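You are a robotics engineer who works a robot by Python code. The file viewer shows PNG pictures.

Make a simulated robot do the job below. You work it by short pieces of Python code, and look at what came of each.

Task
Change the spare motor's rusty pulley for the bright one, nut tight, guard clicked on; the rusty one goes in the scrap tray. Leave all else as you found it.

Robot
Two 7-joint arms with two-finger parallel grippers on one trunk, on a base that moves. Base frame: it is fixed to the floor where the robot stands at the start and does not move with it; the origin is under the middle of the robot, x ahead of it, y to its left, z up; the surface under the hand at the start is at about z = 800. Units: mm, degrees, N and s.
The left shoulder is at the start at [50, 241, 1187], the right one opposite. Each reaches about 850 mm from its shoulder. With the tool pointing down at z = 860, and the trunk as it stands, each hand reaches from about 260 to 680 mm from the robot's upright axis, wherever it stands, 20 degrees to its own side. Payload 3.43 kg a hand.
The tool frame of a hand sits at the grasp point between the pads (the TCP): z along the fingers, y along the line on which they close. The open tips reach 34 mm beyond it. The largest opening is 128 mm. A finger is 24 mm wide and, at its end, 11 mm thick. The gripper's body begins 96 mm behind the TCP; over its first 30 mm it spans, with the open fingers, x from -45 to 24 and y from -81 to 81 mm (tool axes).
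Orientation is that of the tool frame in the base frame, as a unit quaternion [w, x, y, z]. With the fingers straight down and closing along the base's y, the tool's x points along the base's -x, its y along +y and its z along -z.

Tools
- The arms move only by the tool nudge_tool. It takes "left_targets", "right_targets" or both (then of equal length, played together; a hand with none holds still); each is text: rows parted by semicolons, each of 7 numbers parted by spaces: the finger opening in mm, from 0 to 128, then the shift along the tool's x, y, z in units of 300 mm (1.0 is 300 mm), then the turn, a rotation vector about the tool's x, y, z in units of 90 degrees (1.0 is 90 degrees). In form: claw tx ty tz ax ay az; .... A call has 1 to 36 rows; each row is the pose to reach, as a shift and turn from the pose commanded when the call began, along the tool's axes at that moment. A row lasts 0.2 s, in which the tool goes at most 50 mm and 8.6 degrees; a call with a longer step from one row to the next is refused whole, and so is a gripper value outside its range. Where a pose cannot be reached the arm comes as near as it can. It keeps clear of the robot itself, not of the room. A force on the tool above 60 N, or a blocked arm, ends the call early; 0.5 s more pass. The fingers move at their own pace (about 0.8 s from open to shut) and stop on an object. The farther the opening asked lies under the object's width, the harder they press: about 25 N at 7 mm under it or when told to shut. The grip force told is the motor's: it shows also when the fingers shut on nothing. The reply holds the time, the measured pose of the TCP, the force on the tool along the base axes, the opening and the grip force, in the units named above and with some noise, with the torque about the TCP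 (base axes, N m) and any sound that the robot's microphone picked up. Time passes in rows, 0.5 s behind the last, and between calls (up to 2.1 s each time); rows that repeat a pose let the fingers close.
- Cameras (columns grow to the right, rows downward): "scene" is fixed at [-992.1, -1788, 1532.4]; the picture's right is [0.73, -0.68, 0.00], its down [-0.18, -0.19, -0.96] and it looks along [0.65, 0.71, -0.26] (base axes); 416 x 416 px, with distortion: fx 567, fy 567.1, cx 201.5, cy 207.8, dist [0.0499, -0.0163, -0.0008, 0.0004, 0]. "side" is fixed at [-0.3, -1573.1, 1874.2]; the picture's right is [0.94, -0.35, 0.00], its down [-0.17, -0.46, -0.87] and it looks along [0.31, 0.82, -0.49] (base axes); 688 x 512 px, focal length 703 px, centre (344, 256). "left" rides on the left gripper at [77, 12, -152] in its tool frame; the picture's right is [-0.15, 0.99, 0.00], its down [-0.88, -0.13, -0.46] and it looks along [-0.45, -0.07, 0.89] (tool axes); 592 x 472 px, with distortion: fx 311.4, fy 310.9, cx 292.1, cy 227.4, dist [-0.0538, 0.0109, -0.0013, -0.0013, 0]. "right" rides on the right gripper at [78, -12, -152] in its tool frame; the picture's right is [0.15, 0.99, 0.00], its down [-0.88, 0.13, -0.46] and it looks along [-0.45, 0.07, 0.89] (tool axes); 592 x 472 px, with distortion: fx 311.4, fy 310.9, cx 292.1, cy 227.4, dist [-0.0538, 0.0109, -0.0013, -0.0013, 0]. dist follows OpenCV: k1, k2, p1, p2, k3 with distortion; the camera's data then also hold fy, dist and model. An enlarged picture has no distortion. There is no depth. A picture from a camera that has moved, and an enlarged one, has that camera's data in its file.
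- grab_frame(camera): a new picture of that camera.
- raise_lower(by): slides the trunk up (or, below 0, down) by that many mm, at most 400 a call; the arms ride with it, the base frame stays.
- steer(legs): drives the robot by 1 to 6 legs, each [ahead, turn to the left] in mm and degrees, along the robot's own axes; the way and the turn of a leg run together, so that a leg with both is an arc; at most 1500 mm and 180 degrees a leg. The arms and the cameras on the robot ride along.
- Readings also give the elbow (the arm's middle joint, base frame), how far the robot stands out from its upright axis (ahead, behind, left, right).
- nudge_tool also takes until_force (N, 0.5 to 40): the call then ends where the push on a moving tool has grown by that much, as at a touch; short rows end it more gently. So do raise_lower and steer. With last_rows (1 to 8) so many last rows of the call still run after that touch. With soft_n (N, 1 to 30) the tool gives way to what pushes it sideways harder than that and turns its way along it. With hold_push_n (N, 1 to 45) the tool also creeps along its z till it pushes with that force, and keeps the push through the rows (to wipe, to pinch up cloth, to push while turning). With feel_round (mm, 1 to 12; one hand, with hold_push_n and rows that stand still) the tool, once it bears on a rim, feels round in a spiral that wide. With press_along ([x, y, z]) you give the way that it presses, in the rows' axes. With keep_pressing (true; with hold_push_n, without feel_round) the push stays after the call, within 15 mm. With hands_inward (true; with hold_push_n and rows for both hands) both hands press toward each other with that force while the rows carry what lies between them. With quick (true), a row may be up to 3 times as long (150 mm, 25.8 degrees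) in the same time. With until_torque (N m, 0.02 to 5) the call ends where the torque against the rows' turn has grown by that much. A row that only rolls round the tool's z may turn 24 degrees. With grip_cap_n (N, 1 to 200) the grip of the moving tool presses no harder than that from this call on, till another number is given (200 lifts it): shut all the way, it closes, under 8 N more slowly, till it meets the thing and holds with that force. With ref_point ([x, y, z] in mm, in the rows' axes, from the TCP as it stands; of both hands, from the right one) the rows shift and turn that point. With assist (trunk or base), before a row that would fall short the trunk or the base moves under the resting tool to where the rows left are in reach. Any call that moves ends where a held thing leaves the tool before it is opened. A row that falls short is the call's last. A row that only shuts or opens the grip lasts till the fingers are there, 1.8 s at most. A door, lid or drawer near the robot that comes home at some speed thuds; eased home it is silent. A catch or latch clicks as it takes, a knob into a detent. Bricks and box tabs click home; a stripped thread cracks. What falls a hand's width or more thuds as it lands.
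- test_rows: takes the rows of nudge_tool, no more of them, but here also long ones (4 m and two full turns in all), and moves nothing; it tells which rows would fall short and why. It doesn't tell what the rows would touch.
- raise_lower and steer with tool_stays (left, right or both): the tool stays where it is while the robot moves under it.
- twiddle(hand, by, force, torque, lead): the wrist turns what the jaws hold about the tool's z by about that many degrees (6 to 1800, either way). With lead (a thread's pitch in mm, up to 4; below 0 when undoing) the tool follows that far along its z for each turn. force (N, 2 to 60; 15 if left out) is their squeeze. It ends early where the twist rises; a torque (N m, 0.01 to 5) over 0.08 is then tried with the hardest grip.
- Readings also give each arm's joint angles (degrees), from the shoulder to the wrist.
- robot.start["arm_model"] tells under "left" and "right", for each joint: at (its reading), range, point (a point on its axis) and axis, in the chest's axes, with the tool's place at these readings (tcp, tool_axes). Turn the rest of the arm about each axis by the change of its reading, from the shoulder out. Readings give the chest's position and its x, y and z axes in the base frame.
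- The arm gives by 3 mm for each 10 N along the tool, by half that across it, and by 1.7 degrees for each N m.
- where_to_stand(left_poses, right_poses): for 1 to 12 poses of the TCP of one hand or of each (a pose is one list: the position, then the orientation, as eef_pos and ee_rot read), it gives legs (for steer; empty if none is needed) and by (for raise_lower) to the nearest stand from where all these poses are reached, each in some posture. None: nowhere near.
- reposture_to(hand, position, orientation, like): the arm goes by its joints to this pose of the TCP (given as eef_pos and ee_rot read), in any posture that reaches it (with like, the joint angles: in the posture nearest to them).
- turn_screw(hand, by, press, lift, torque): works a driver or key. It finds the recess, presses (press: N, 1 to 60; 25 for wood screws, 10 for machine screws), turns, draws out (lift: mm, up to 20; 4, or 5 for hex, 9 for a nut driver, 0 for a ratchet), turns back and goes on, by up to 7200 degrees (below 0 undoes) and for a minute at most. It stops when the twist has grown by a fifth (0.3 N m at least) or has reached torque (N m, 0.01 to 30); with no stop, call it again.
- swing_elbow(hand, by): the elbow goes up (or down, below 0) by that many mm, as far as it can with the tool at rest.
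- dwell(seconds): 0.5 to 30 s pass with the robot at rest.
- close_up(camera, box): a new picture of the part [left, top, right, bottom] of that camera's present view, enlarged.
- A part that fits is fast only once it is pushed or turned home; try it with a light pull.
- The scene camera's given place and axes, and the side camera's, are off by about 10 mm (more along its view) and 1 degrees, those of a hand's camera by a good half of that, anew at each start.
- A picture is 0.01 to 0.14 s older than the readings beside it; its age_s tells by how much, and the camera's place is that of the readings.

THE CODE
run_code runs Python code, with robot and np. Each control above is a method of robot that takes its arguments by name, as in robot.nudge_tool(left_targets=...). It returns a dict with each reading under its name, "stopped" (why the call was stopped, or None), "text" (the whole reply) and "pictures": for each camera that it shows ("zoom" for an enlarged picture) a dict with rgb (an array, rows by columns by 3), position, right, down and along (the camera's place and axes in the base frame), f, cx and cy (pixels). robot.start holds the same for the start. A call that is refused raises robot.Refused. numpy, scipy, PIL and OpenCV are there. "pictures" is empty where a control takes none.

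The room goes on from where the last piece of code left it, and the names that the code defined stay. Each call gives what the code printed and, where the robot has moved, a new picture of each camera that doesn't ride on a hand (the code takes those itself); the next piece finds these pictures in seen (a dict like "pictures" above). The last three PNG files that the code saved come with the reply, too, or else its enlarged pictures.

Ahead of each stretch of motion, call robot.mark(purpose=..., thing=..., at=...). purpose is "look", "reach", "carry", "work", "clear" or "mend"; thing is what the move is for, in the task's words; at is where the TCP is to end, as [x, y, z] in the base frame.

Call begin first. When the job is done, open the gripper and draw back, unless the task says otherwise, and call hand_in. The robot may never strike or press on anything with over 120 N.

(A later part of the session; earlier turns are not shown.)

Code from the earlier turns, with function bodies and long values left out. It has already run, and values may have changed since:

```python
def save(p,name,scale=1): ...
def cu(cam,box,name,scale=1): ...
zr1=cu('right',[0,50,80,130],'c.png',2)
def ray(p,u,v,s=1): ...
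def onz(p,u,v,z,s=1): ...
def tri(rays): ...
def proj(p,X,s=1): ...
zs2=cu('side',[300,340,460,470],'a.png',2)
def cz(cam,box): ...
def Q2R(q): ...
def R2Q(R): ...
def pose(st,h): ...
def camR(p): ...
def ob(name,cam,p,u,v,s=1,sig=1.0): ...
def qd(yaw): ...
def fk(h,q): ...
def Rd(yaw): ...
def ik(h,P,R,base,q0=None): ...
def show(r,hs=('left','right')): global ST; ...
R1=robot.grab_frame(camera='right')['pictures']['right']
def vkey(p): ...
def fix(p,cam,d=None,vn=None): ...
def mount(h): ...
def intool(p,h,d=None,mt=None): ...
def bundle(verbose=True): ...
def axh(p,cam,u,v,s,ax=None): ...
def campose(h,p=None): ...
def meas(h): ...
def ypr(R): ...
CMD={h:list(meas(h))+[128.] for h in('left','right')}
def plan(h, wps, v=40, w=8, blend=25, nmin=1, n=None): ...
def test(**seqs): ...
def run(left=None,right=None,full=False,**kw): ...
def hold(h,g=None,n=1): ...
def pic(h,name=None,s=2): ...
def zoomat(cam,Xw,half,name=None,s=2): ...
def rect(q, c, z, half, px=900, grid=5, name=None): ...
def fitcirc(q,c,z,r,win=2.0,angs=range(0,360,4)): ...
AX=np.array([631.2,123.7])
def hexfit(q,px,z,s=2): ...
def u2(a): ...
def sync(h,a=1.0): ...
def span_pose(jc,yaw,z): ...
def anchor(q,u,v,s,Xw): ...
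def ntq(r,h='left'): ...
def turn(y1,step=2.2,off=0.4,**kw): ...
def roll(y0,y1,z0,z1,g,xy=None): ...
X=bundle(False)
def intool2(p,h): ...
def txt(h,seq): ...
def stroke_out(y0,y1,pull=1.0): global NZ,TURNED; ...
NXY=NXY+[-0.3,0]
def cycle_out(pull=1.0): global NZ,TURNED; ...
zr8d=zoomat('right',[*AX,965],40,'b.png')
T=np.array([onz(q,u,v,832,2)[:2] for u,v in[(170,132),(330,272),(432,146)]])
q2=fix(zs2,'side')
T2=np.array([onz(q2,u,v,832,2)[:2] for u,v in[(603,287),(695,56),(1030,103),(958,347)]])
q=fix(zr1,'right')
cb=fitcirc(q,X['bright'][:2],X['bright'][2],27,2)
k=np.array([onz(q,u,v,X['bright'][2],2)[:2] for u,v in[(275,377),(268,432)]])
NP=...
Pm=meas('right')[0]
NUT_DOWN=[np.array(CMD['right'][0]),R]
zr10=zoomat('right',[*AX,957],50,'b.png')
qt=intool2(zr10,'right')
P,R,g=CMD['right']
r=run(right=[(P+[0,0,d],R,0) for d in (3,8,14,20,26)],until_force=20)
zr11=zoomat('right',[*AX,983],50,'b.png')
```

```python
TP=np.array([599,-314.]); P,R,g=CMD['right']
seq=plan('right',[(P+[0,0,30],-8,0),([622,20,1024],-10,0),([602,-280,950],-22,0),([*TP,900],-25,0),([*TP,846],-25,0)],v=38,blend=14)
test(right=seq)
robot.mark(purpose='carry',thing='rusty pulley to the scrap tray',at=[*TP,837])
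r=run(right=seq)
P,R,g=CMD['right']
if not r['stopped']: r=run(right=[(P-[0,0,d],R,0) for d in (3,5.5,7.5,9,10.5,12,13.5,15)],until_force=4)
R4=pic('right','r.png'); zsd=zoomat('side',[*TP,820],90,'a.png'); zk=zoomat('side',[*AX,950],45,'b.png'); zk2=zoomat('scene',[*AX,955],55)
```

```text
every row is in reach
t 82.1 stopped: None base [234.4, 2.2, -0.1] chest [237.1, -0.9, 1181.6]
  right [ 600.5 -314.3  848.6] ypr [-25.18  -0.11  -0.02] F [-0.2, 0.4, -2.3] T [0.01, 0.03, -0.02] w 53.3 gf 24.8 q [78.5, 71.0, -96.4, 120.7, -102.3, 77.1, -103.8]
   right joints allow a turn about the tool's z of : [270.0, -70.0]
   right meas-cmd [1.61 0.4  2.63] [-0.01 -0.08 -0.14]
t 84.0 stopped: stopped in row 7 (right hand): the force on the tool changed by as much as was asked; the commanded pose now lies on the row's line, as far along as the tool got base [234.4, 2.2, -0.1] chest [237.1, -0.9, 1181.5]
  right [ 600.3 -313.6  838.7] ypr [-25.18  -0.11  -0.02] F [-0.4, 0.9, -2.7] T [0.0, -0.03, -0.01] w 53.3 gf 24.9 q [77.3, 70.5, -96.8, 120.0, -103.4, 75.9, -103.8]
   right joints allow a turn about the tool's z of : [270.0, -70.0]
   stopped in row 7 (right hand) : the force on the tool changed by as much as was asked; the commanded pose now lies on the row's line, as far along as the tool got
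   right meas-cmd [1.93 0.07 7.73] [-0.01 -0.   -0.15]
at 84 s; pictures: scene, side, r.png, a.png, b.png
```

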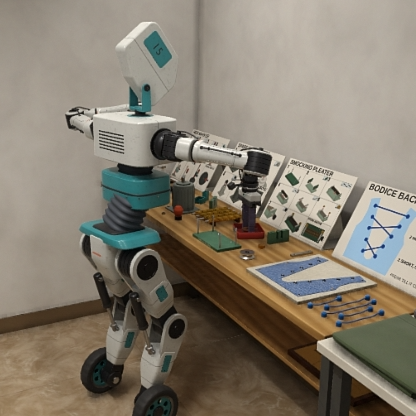

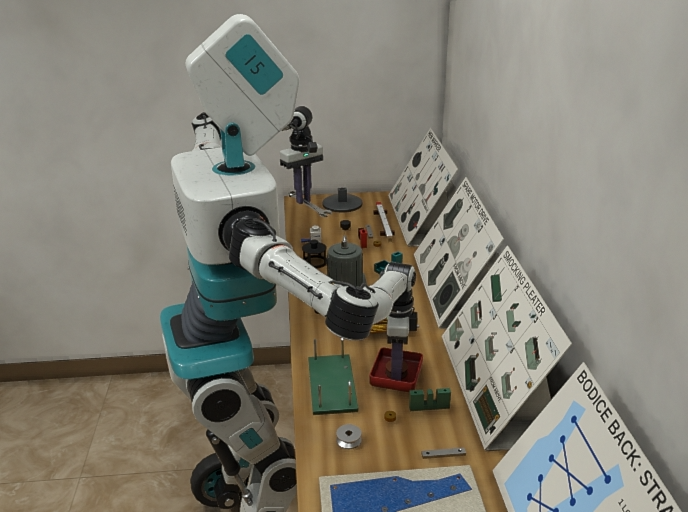

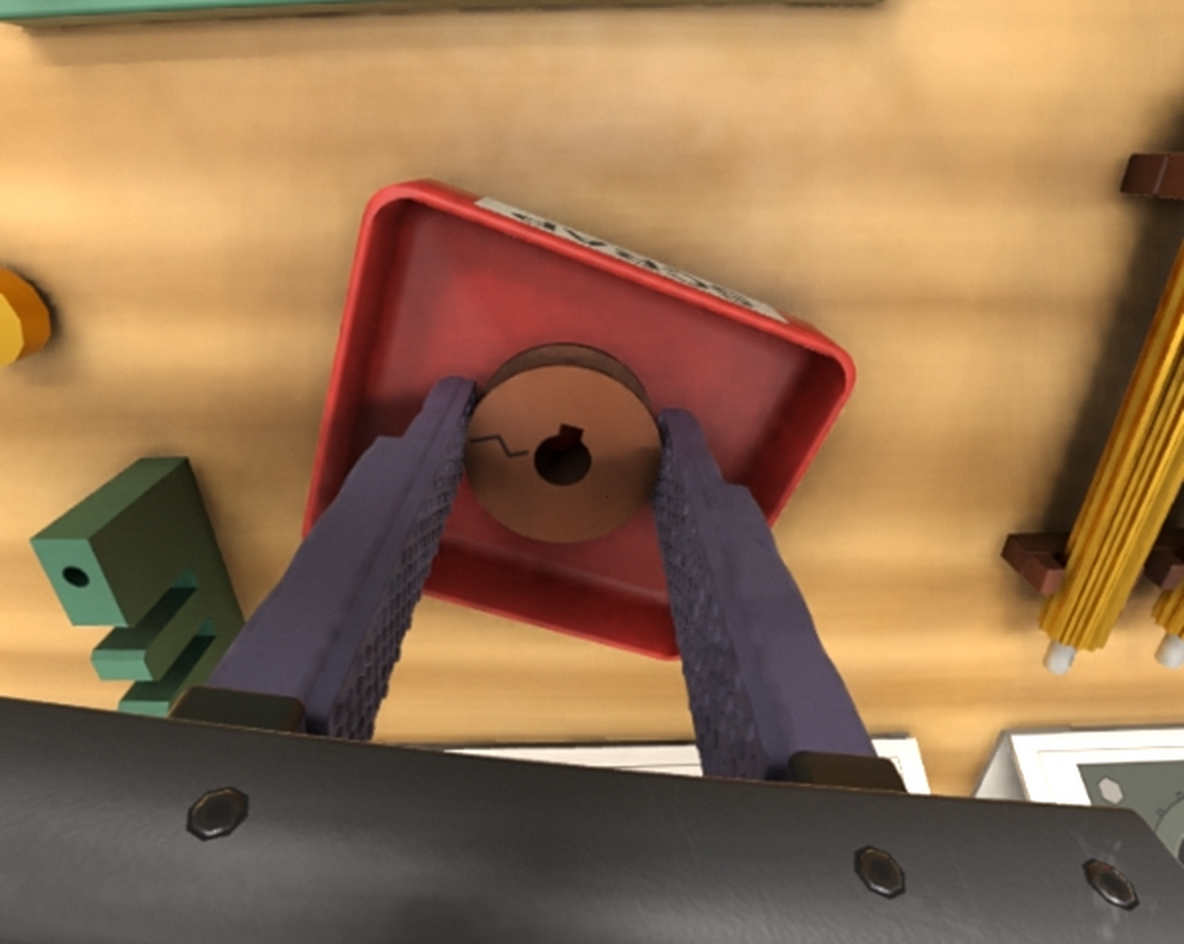

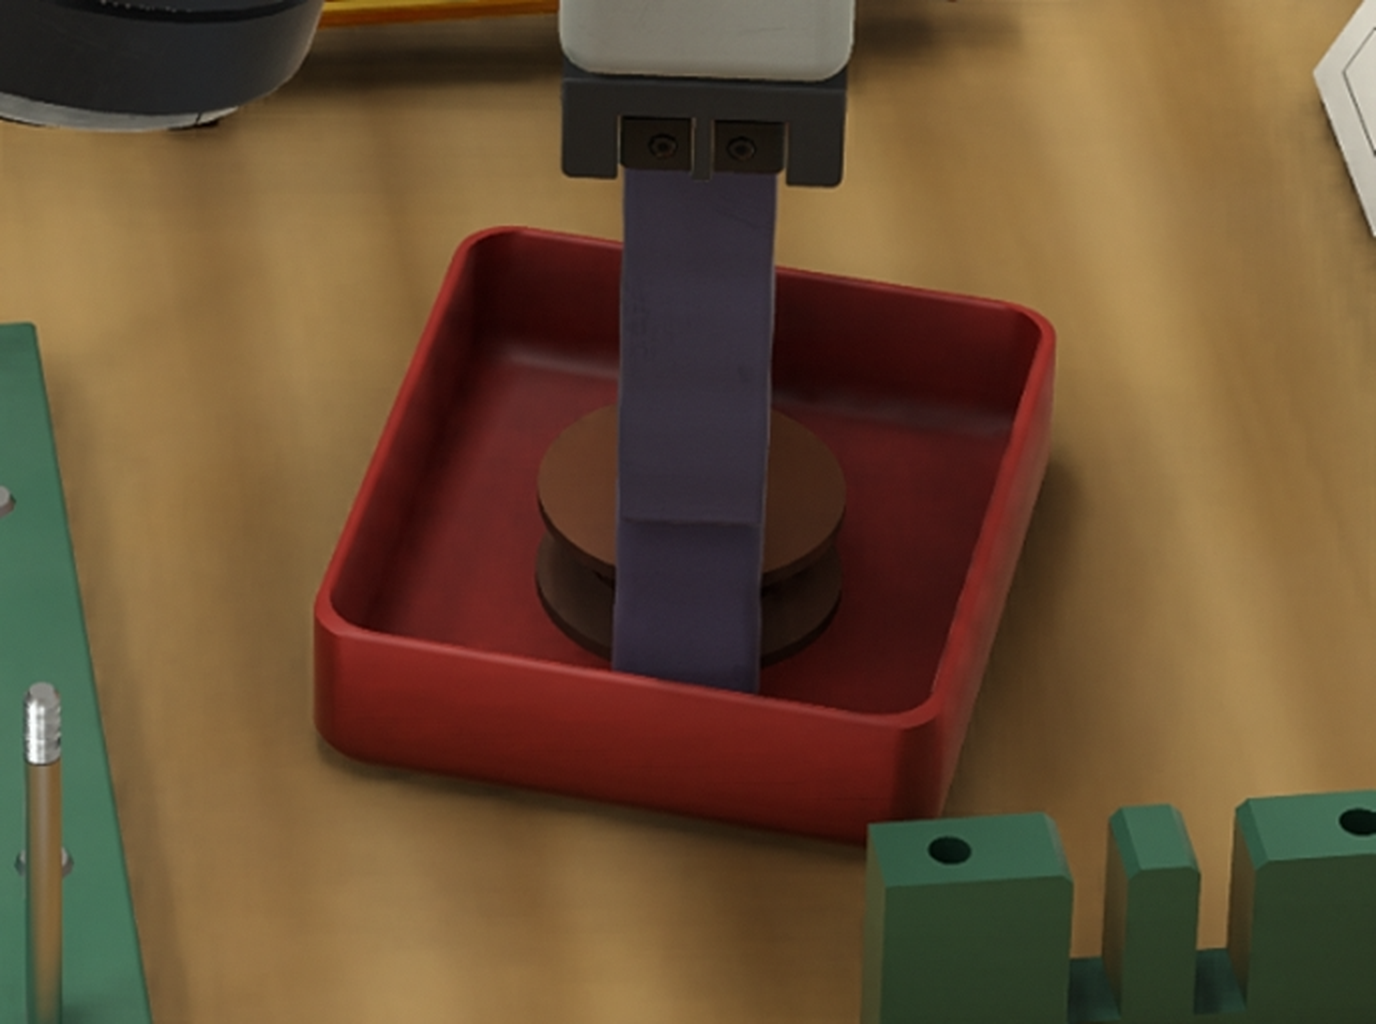

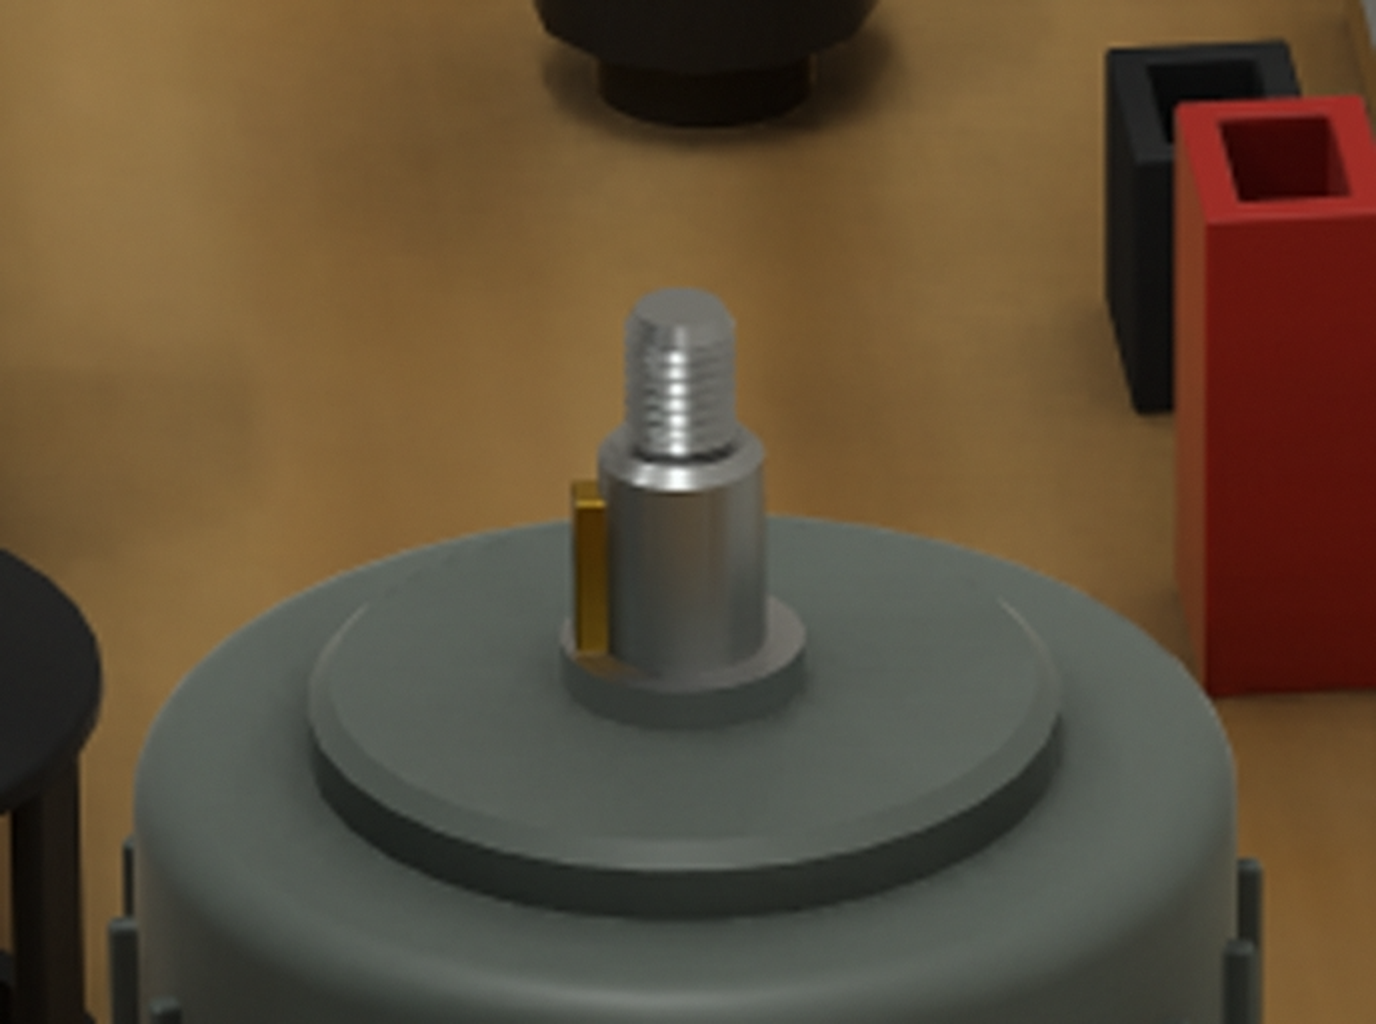

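```python
BP=np.array([410.5,-486.3]); P,R,g=CMD['right']
robot.mark(purpose='clear',thing='rusty pulley',at=list(P+[0,0,100]))
r=run(right=hold('right',68))
seq=plan('right',[(P+[0,0,112],-25,70),([*BP,950],-20.3,76),([*BP,850],-20.3,72)],v=38,blend=30)
test(right=seq)
robot.mark(purpose='reach',thing='bright pulley',at=[*BP,835])
r=run(right=seq)
R5=pic('right','r.png'); zb1=zoomat('right',[*BP,822],50,'b.png'); zsd=zoomat('scene',[*BP,820],60,'a.png',3)
for z_ in(27,28,29,30): print(z_,fitcirc(intool2(zb1,'right'),[0,0],z_,27,3))
```

```text
t 84.7 stopped: None base [234.4, 2.2, -0.1] chest [237.0, -0.8, 1181.6]
  right [ 600.4 -313.5  838.7] ypr [-25.18  -0.11  -0.02] F [0.0, -0.2, -0.2] T [0.0, 0.01, 0.01] w 68.3 gf 0.0 q [77.2, 70.5, -96.8, 119.9, -103.4, 75.9, -103.8]
   left_mean force : [-0.09, 0.11, -1.2]
   right_mean force : [-0.13, -0.35, -0.53]
   right joints allow a turn about the tool's z of : [270.0, -70.0]
   right meas-cmd [0.09 0.09 0.01] [-0.01 -0.01  0.  ]
every row is in reach
t 88.1 stopped: None base [234.4, 2.2, -0.1] chest [236.2, -0.6, 1180.5]
  right [ 409.5 -484.8  848.3] ypr [-20.04  -0.25   0.07] F [-0.2, 0.0, 0.2] T [0.01, -0.01, -0.01] w 71.1 gf 0.0 q [86.6, 124.5, -110.0, 131.2, -104.0, 71.5, -151.5]
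   right joints allow a turn about the tool's z of : [340.0, -20.0]
   right meas-cmd [-0.61  1.57 -1.58] [ 0.   -0.25  0.27]
27 (array([-2.24, -1.  , 27.12]), 76, 90)
28 (array([-2.69, -0.95, 27.28]), 65, 90)
29 (array([-3.18, -0.92, 27.45]), 55, 89)
30 (array([ 0.82, -0.94, 28.23]), 12, 87)
at 88 s; pictures: scene, side, r.png, b.png, a.png
```

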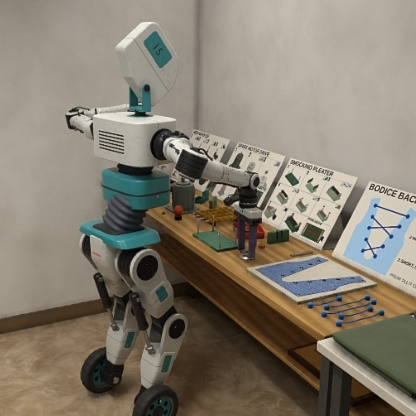

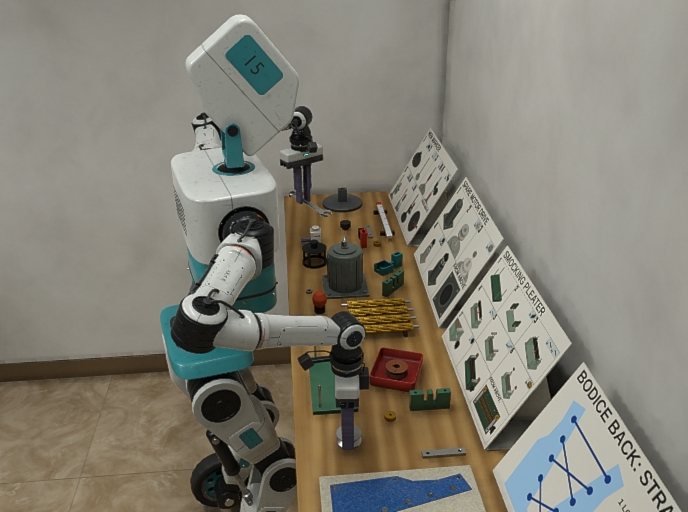

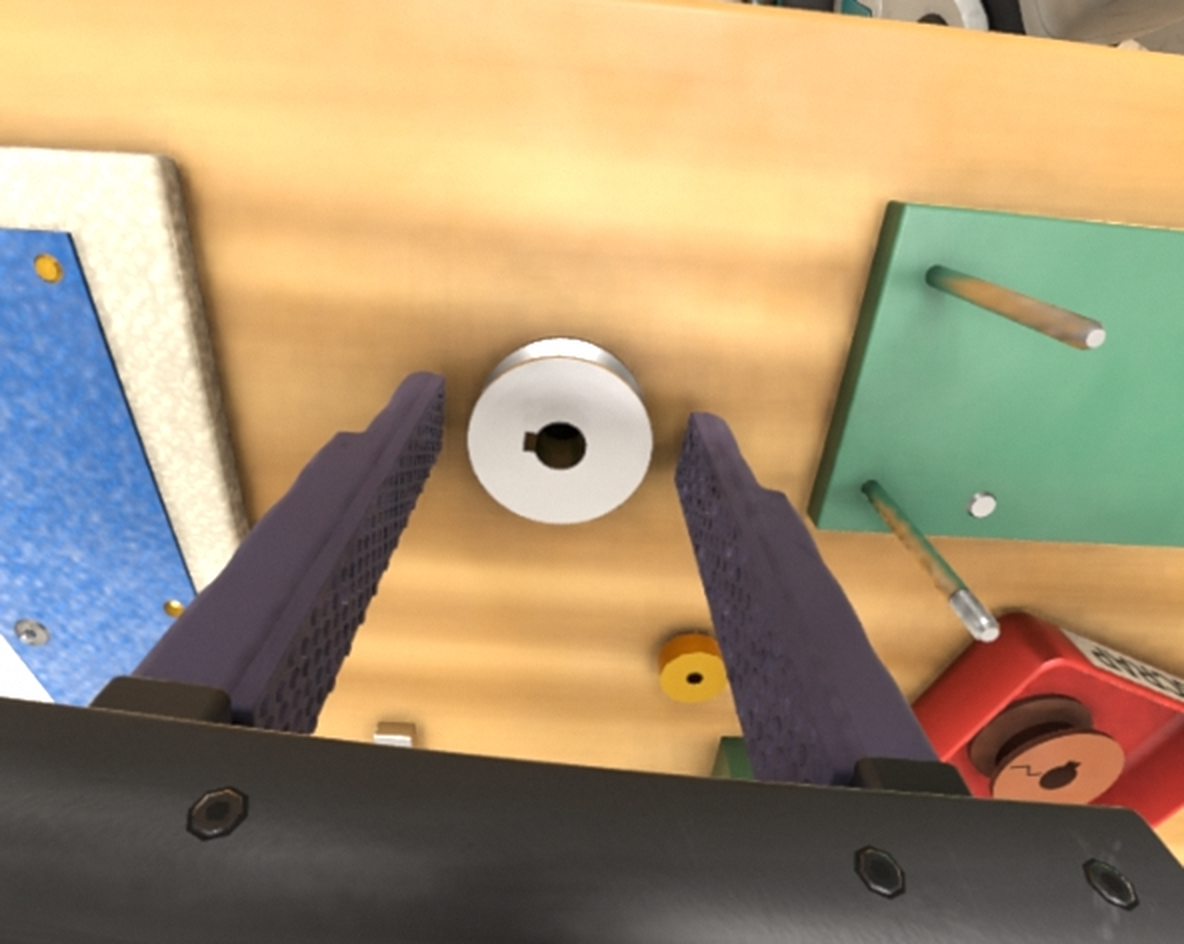

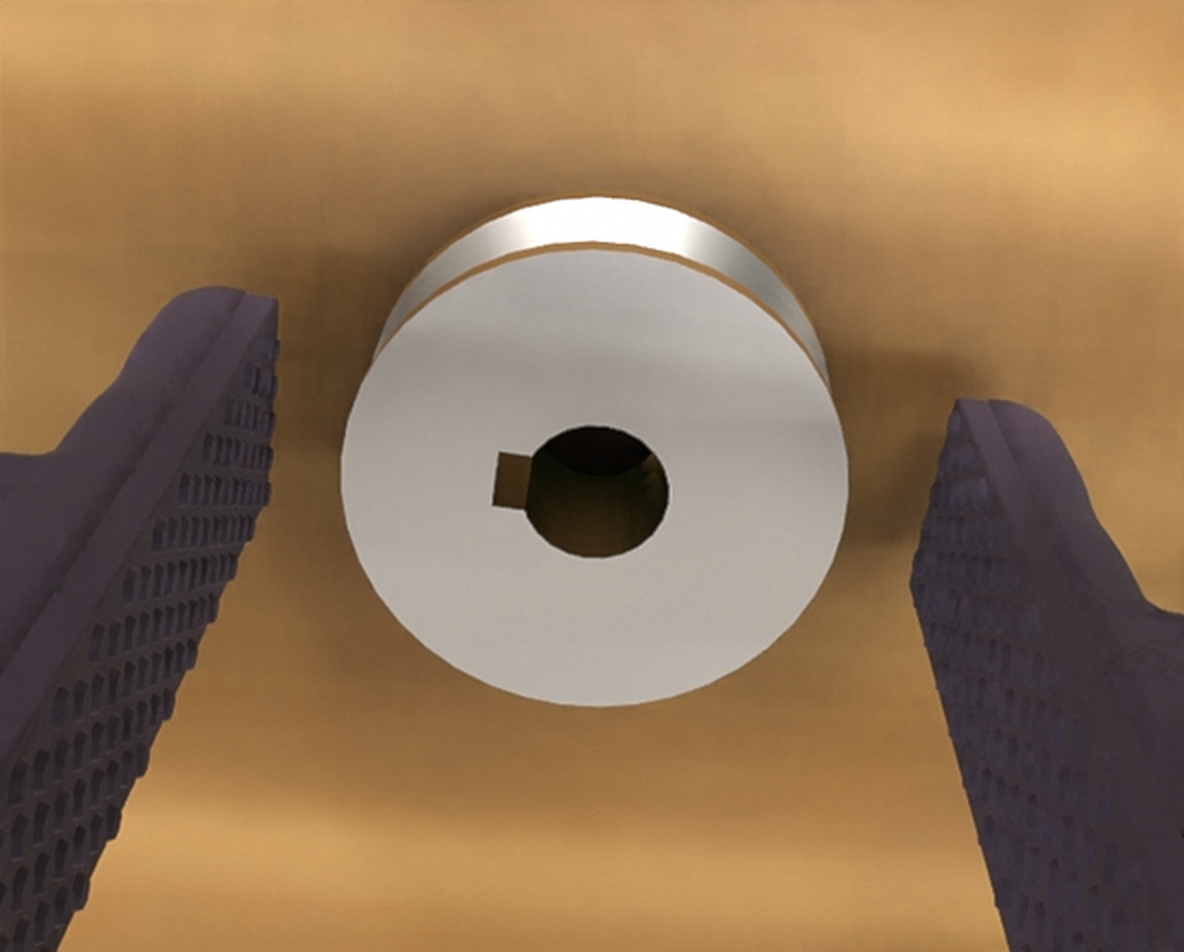

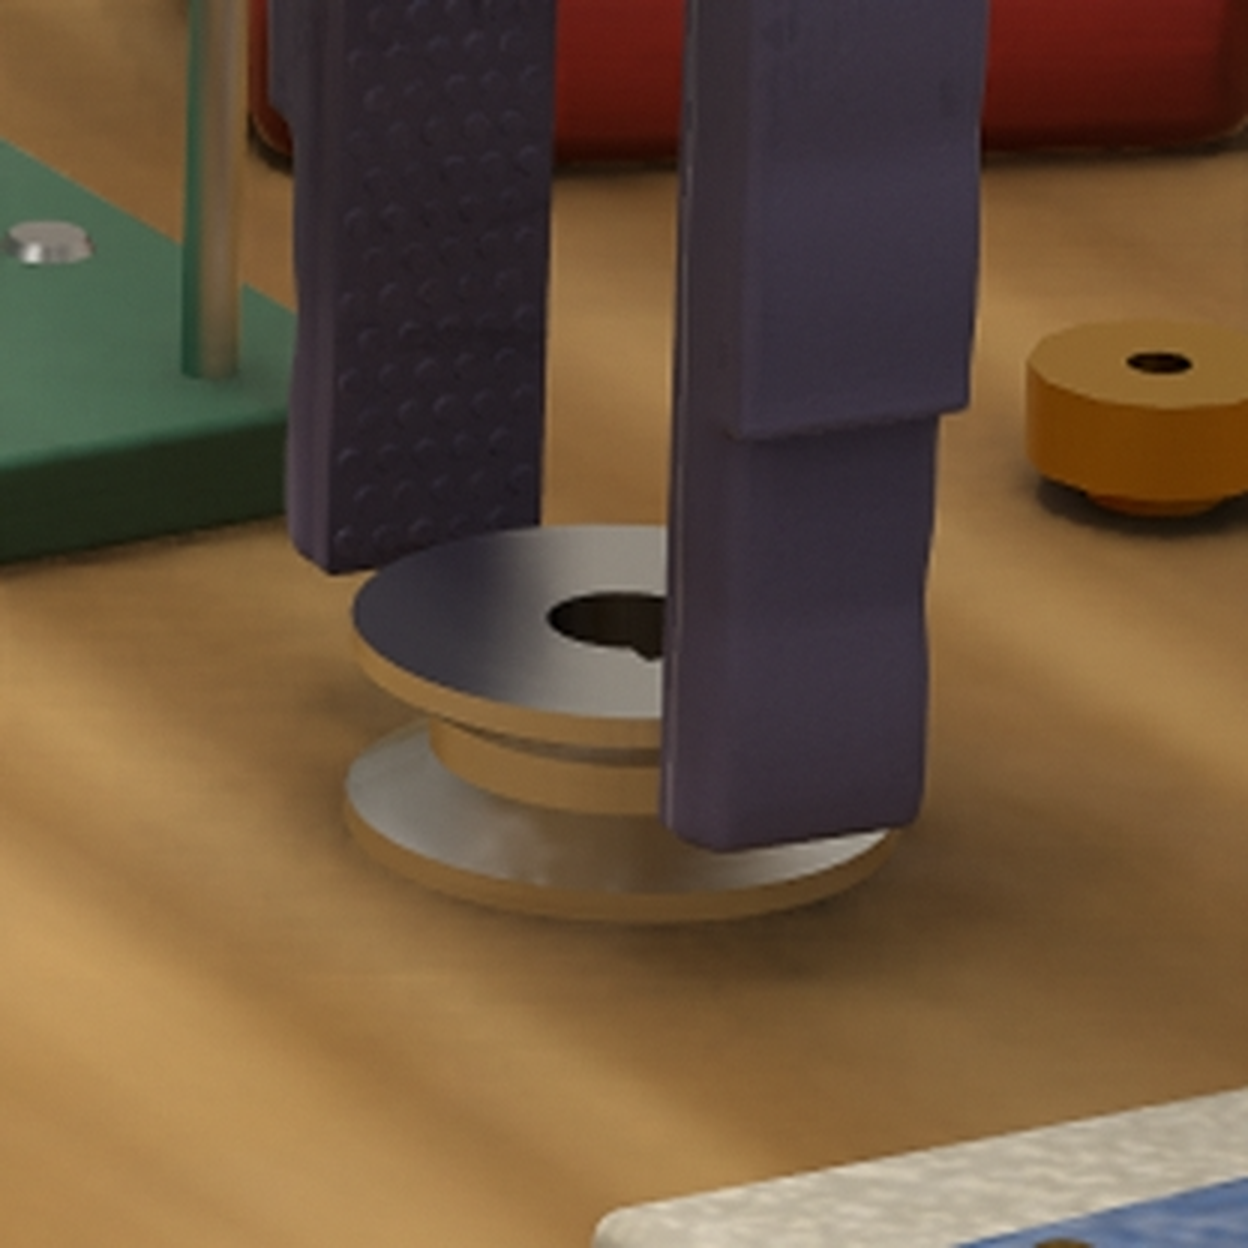

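```python
P,R,g=CMD['right']
r=run(right=[(P+R.apply([-1.9,-0.9,d]),R,g_) for d,g_ in((7,68),(11.5,65),(13.6,63))],until_force=4)
P,R,g=CMD['right']
r=run(right=[(P+[0,0,0.4 if r['stopped'] else 0],R,0)])
zb2=zoomat('right',[*BP,822],45,'b.png'); zsd=zoomat('scene',[*BP,820],60,'a.png',3)
for z_ in(12,13,14): print(z_,fitcirc(intool2(zb2,'right'),[0,0],z_,27,1.5))
print('rusty ref',fitcirc(intool2(zr11,'right'),[0,0],12.5,27,1.5))
```

```text
t 89.2 stopped: None base [234.4, 2.2, -0.1] chest [236.2, -0.6, 1180.5]
  right [ 409.3 -488.1  836. ] ypr [-20.04  -0.13   0.09] F [0.4, 0.4, -0.4] T [0.0, 0.02, -0.01] w 63.5 gf 0.1 q [86.2, 123.0, -112.3, 129.6, -105.2, 69.1, -151.1]
   right joints allow a turn about the tool's z of : [340.0, -20.0]
   right meas-cmd [-1.43  0.21 -0.09] [ 0.07 -0.09  0.26]
t 90.2 stopped: None base [234.4, 2.2, -0.1] chest [236.2, -0.6, 1180.5]
  right [ 409.7 -488.4  836. ] ypr [-20.04  -0.02   0.11] F [0.7, 0.3, -1.3] T [-0.05, -0.08, -0.02] w 53.5 gf 24.4 q [86.1, 122.9, -112.2, 129.5, -105.1, 69.1, -151.2]
   left_mean force : [0.05, 0.19, -1.33]
   right_mean force : [-0.18, 0.1, 0.31]
   right joints allow a turn about the tool's z of : [340.0, -20.0]
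   right meas-cmd [-1.05 -0.11 -0.1 ] [ 0.12 -0.03  0.26]
12 (array([ 0.93, -0.4 , 26.7 ]), 82, 90)
13 (array([ 0.43, -0.36, 26.89]), 77, 90)
14 (array([-0.08, -0.31, 27.06]), 77, 90)
rusty ref (array([ 0.51, -0.33, 26.95]), 68, 90)
at 90 s; pictures: scene, side, b.png, a.png
```

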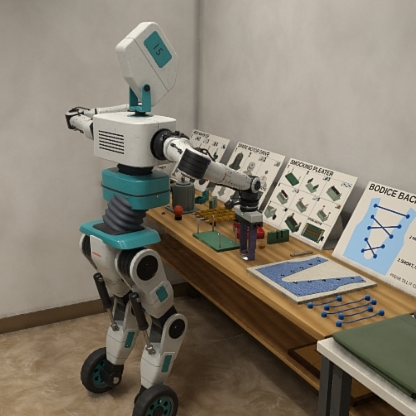

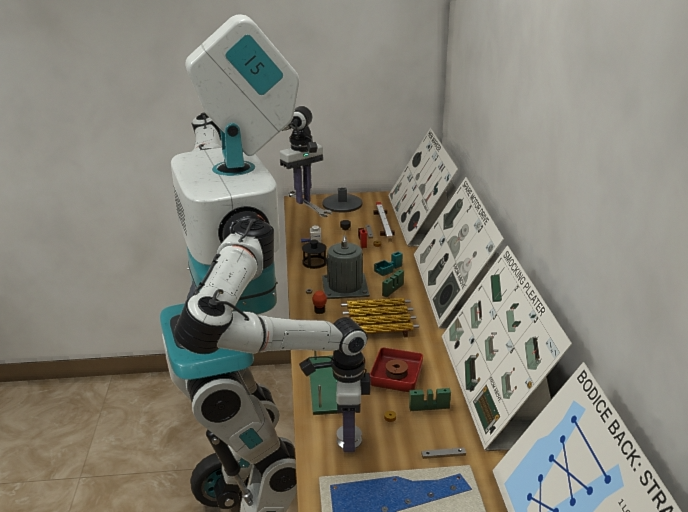

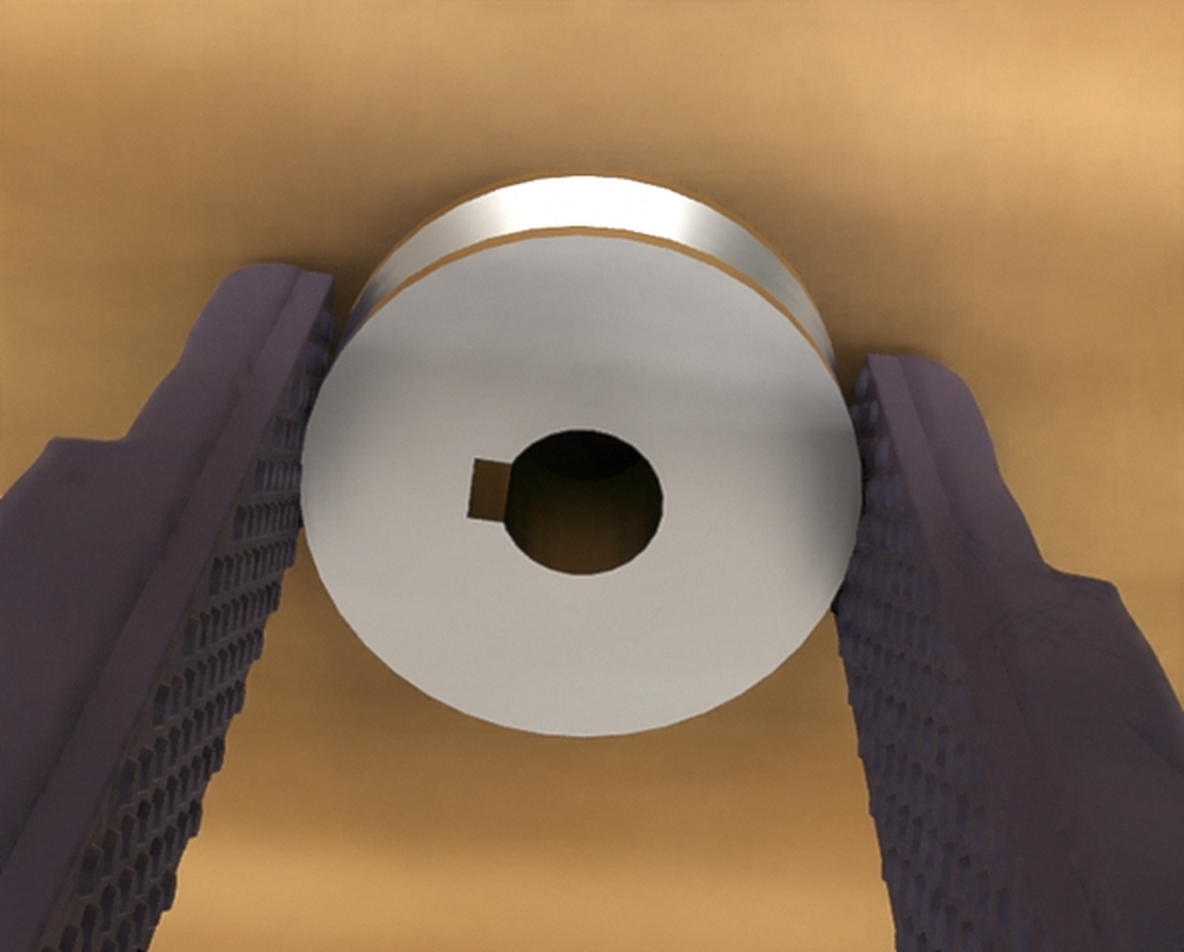

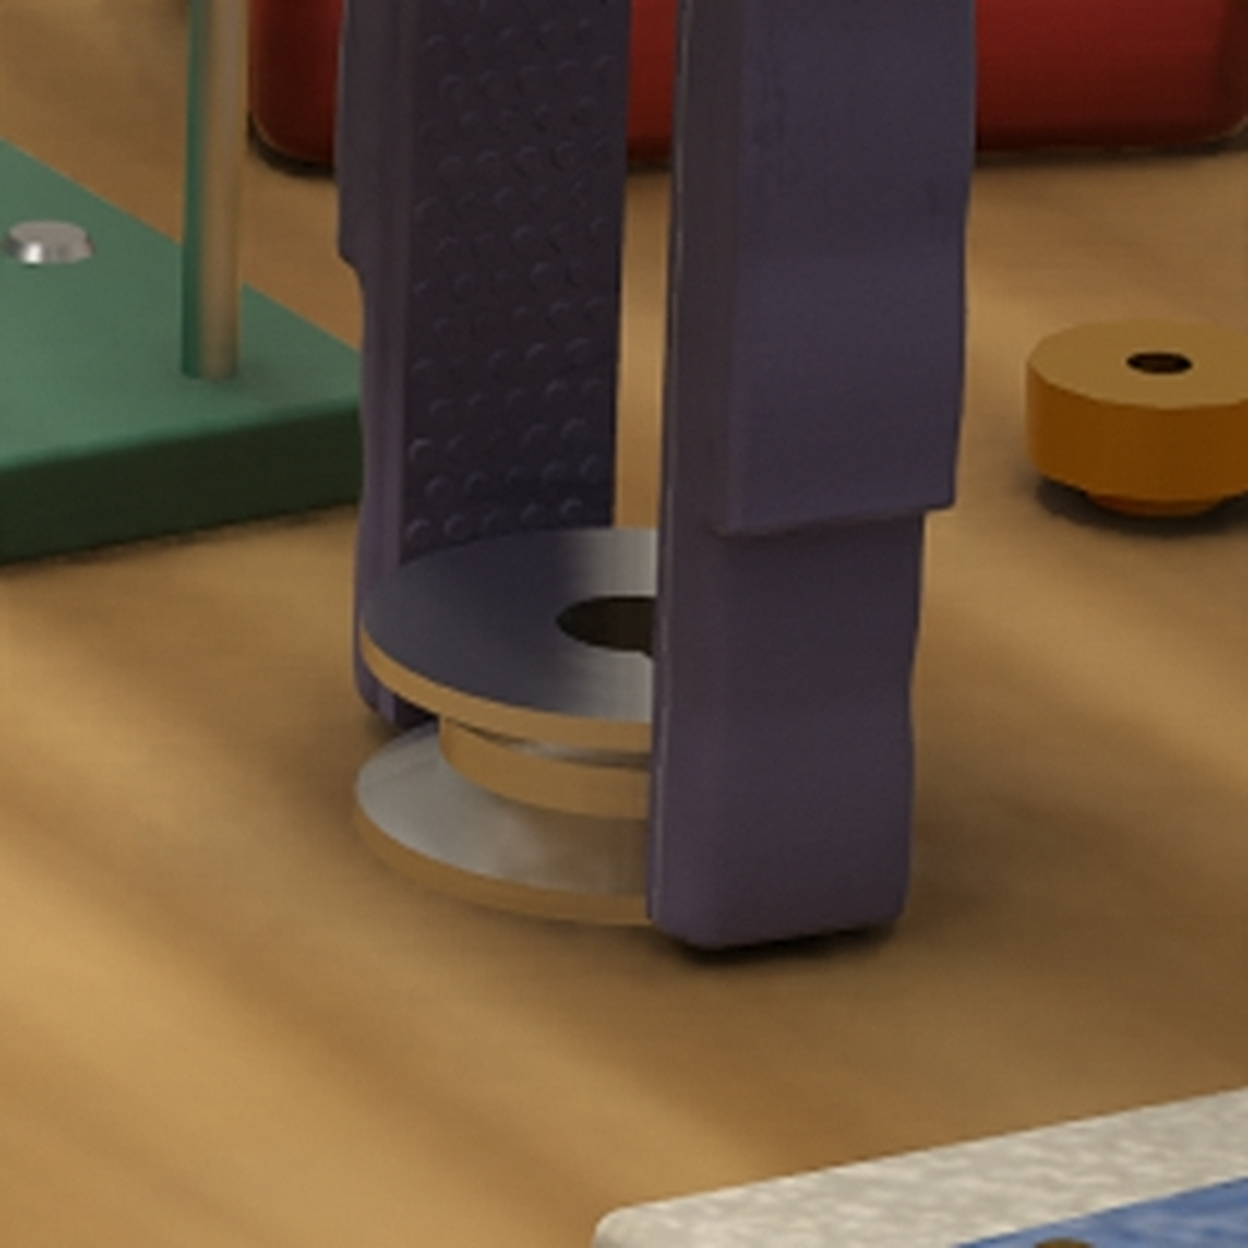

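```python
qt=intool2(zb2,'right'); c=fitcirc(qt,[0.3,-0.35],13.3,8.05,0.8)[0]; k=np.array([onz(qt,u,v,13.3,2)[:2] for u,v in[(475,459),(467,517)]])-c[:2]; ka=np.degrees(np.arctan2(*k.mean(0)[::-1])); print(c,k,ka)
# world direction of a tool angle a at yaw y: 180+y-a
YK=165-180+ka; print('place yaw',YK)
P,R,g=CMD['right']; AXc=np.array([630.8,123.5])
seq=plan('right',[(P+[0,0,125],-24,0),([580,-270,1015],-55,0),([625,40,1035],-97,0),([*AXc,1035],YK,0),([*AXc,1013],YK,0)],v=38,blend=22)
print(len(seq)); test(right=seq)
robot.mark(purpose='carry',thing='bright pulley onto the motor shaft',at=[*AXc,971])
r=run(right=seq)
zb3=zoomat('right',[*AX,990],55,'b.png'); zn5=zoomat('scene',[*AX,968],55,'c.png',3); zsd=zoomat('side',[*AX,965],45,'a.png')
print(fitcirc(intool2(zb3,'right'),[0,0],13,27,1.5))
```

```text
[ 0.23 -0.34  7.84] [[  3.18 -10.61]
 [ -3.11 -10.68]] -89.82081414280394
place yaw -104.82081414280394
23
every row is in reach
t 95.3 stopped: None base [234.4, 2.2, -0.1] chest [236.3, -0.5, 1180.5]
  right [ 628.9  125.  1010.8] ypr [-104.54   -0.14   -0.18] F [0.7, 0.1, -1.5] T [0.0, -0.03, -0.01] w 53.5 gf 25.1 q [98.2, -9.5, -86.8, 75.7, -82.7, 93.8, 10.0]
   right joints allow a turn about the tool's z of : [160.0, -180.0]
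   right meas-cmd [-1.3   1.34 -2.12] [-0.13 -0.15  0.28]
(array([ 0.32, -0.39, 26.95]), 75, 90)
at 95 s; pictures: scene, side, b.png, c.png, a.png
```

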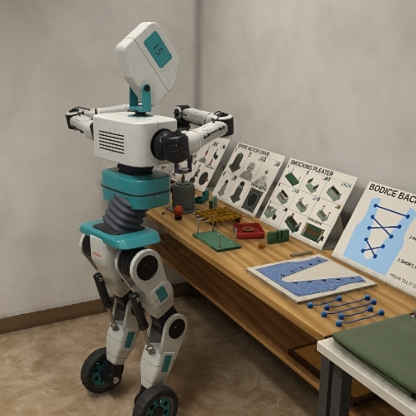

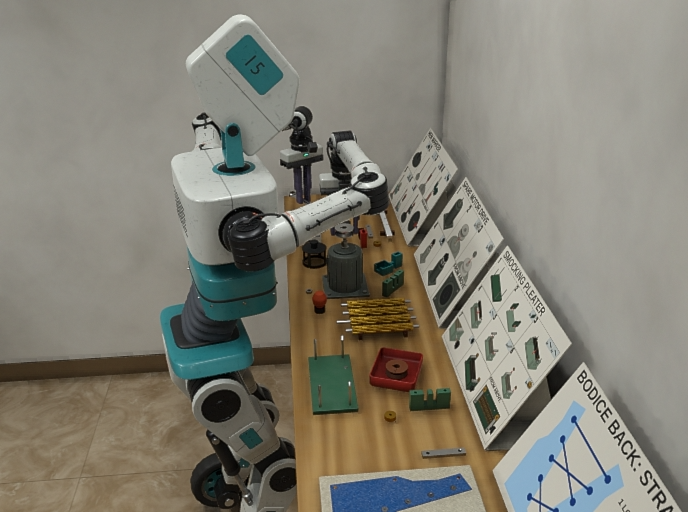

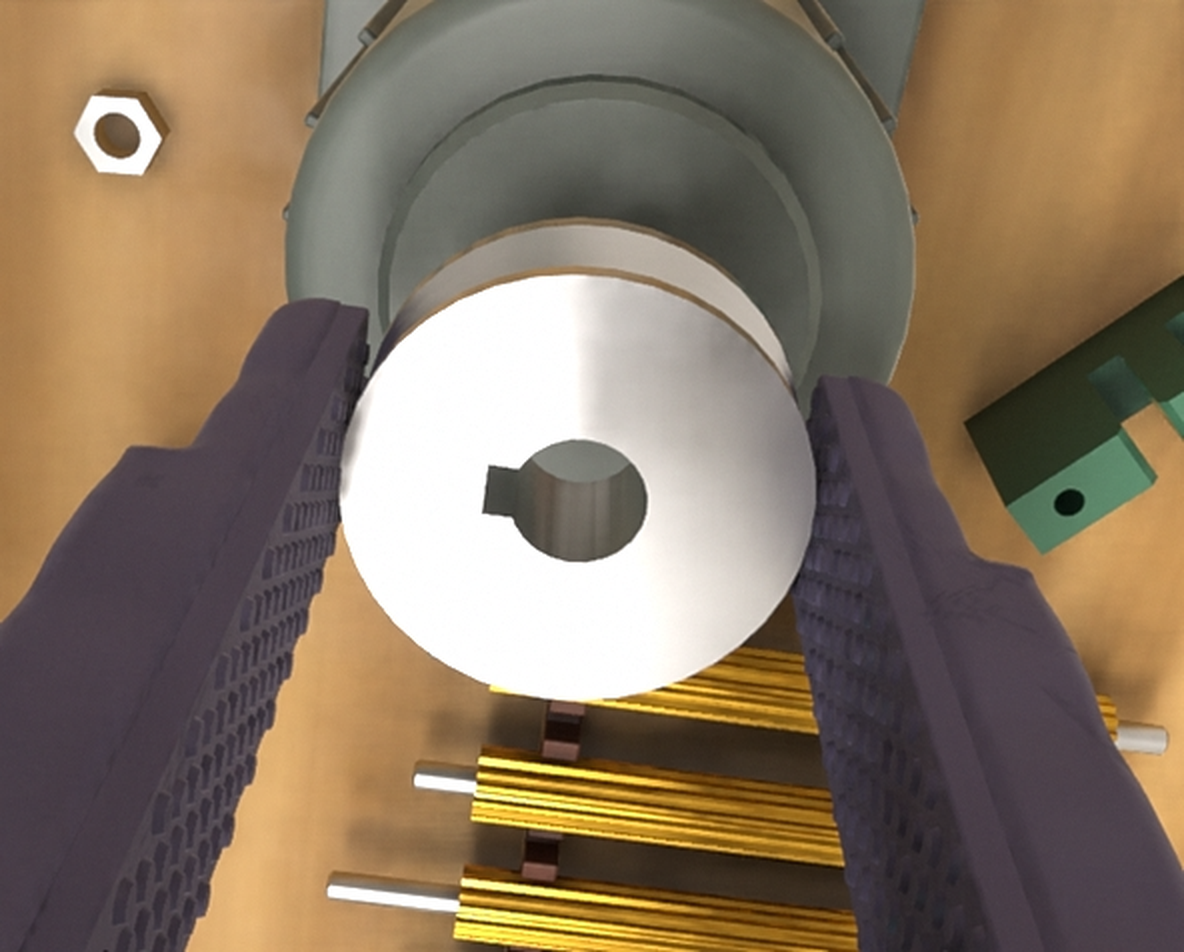

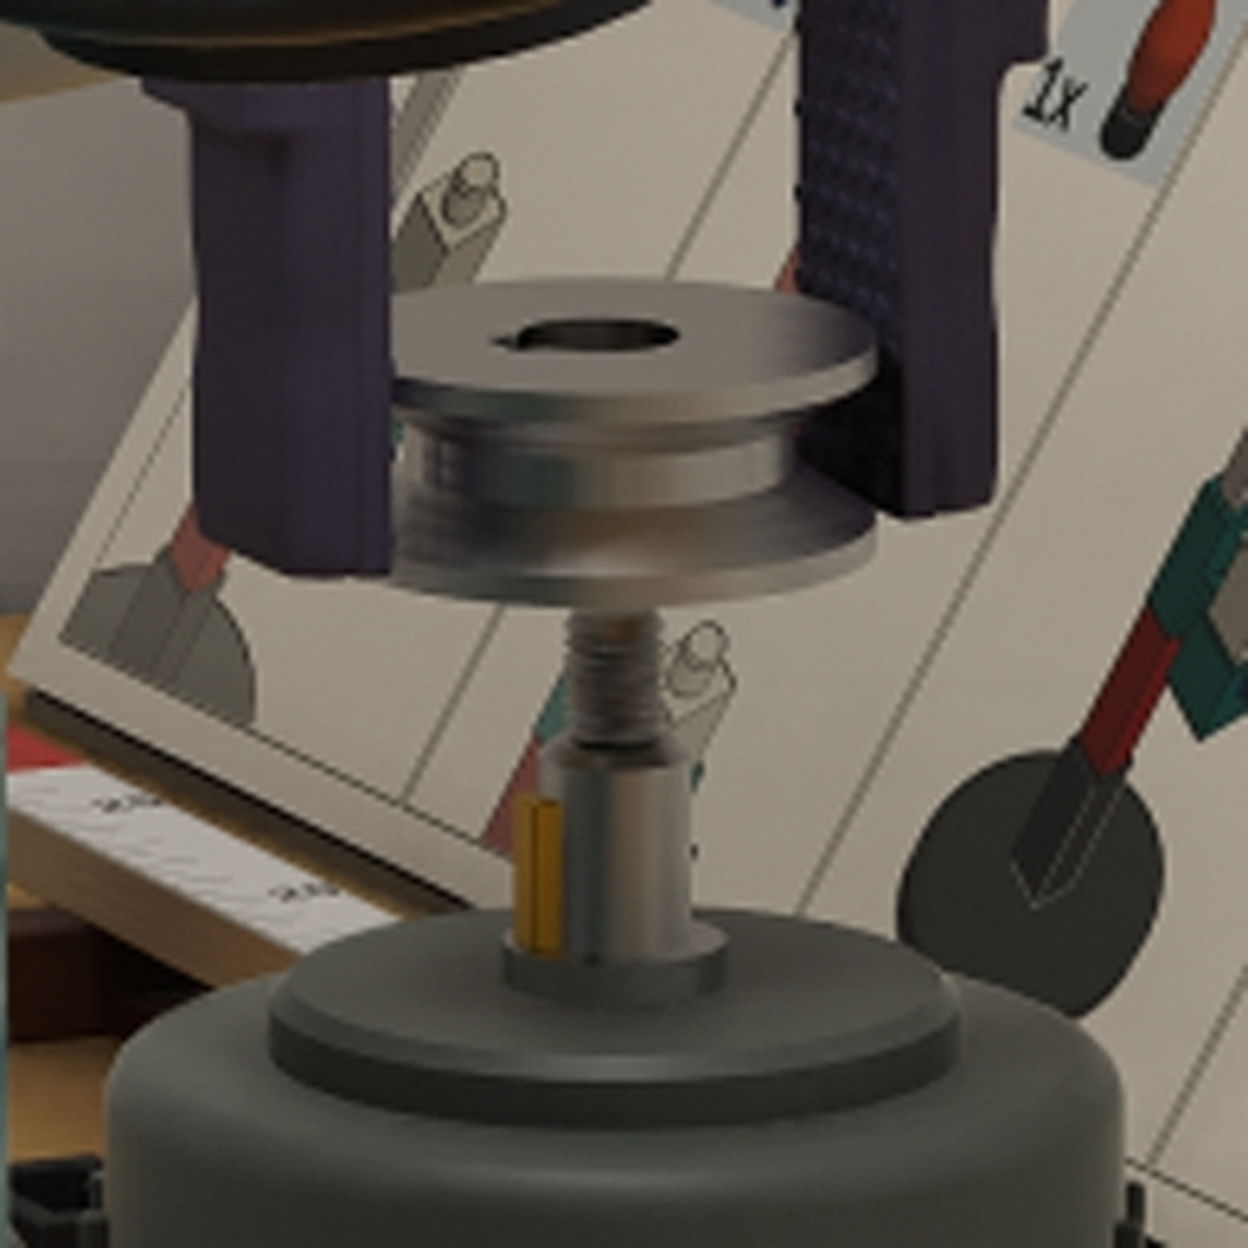

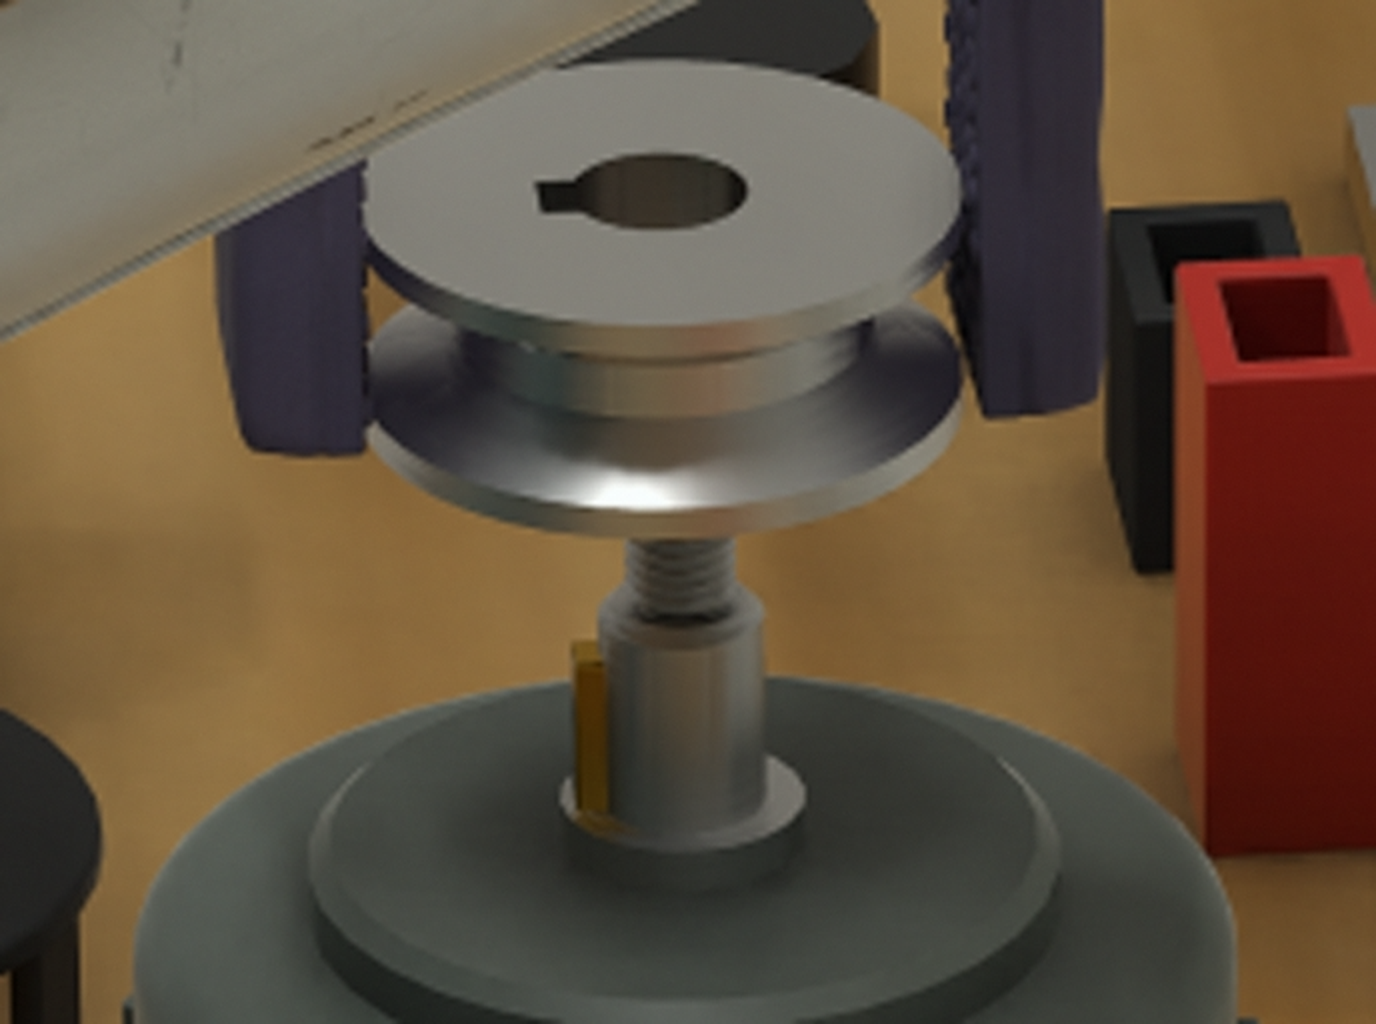

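```python
qa=anchor(fix(zn5,'scene'),614.5,944,3,[*AX,935.5]); qb=anchor(fix(zsd,'side'),683,796,2,[*AX,935.5])
c,e=tri([ray(qa,598.5,335,3),ray(qb,661,191,2)]); print(c-[*AX,957.5],e)
dz=c[2]-957.5; qt=intool2(zb3,'right'); P,R,g=CMD['right']
for zz,rr in((13+22+dz+4,32),(13+22+dz+6,33.7)):
    f_=fitcirc(qt,[-1,1],zz,rr,0.9,list(range(-85,86,3))); print(f_,-R.apply([f_[0][0]-0.3,f_[0][1]+0.37,0]))
print('nut on bench',hexfit(fix(zb3,'right'),[(93,95),(139,98),(163,138),(143,175),(97,172),(73,132)],808.5))
```

```text
[-1.27  0.69 38.61] [0.2, 0.2]
(array([ 0.06,  1.28, 32.  ]), 34, 36) [-1.53  0.66 -0.  ]
(array([-2.33,  0.29, 34.32]), 19, 46) [ 0.03  2.71 -0.  ]
nut on bench (array([521.73, 132.35]), np.float64(49.543887871286586), array([ 9.96, 10.24, 10.08, 10.08, 10.35, 10.07]))
at 95 s; pictures: none, as the robot has not moved
```

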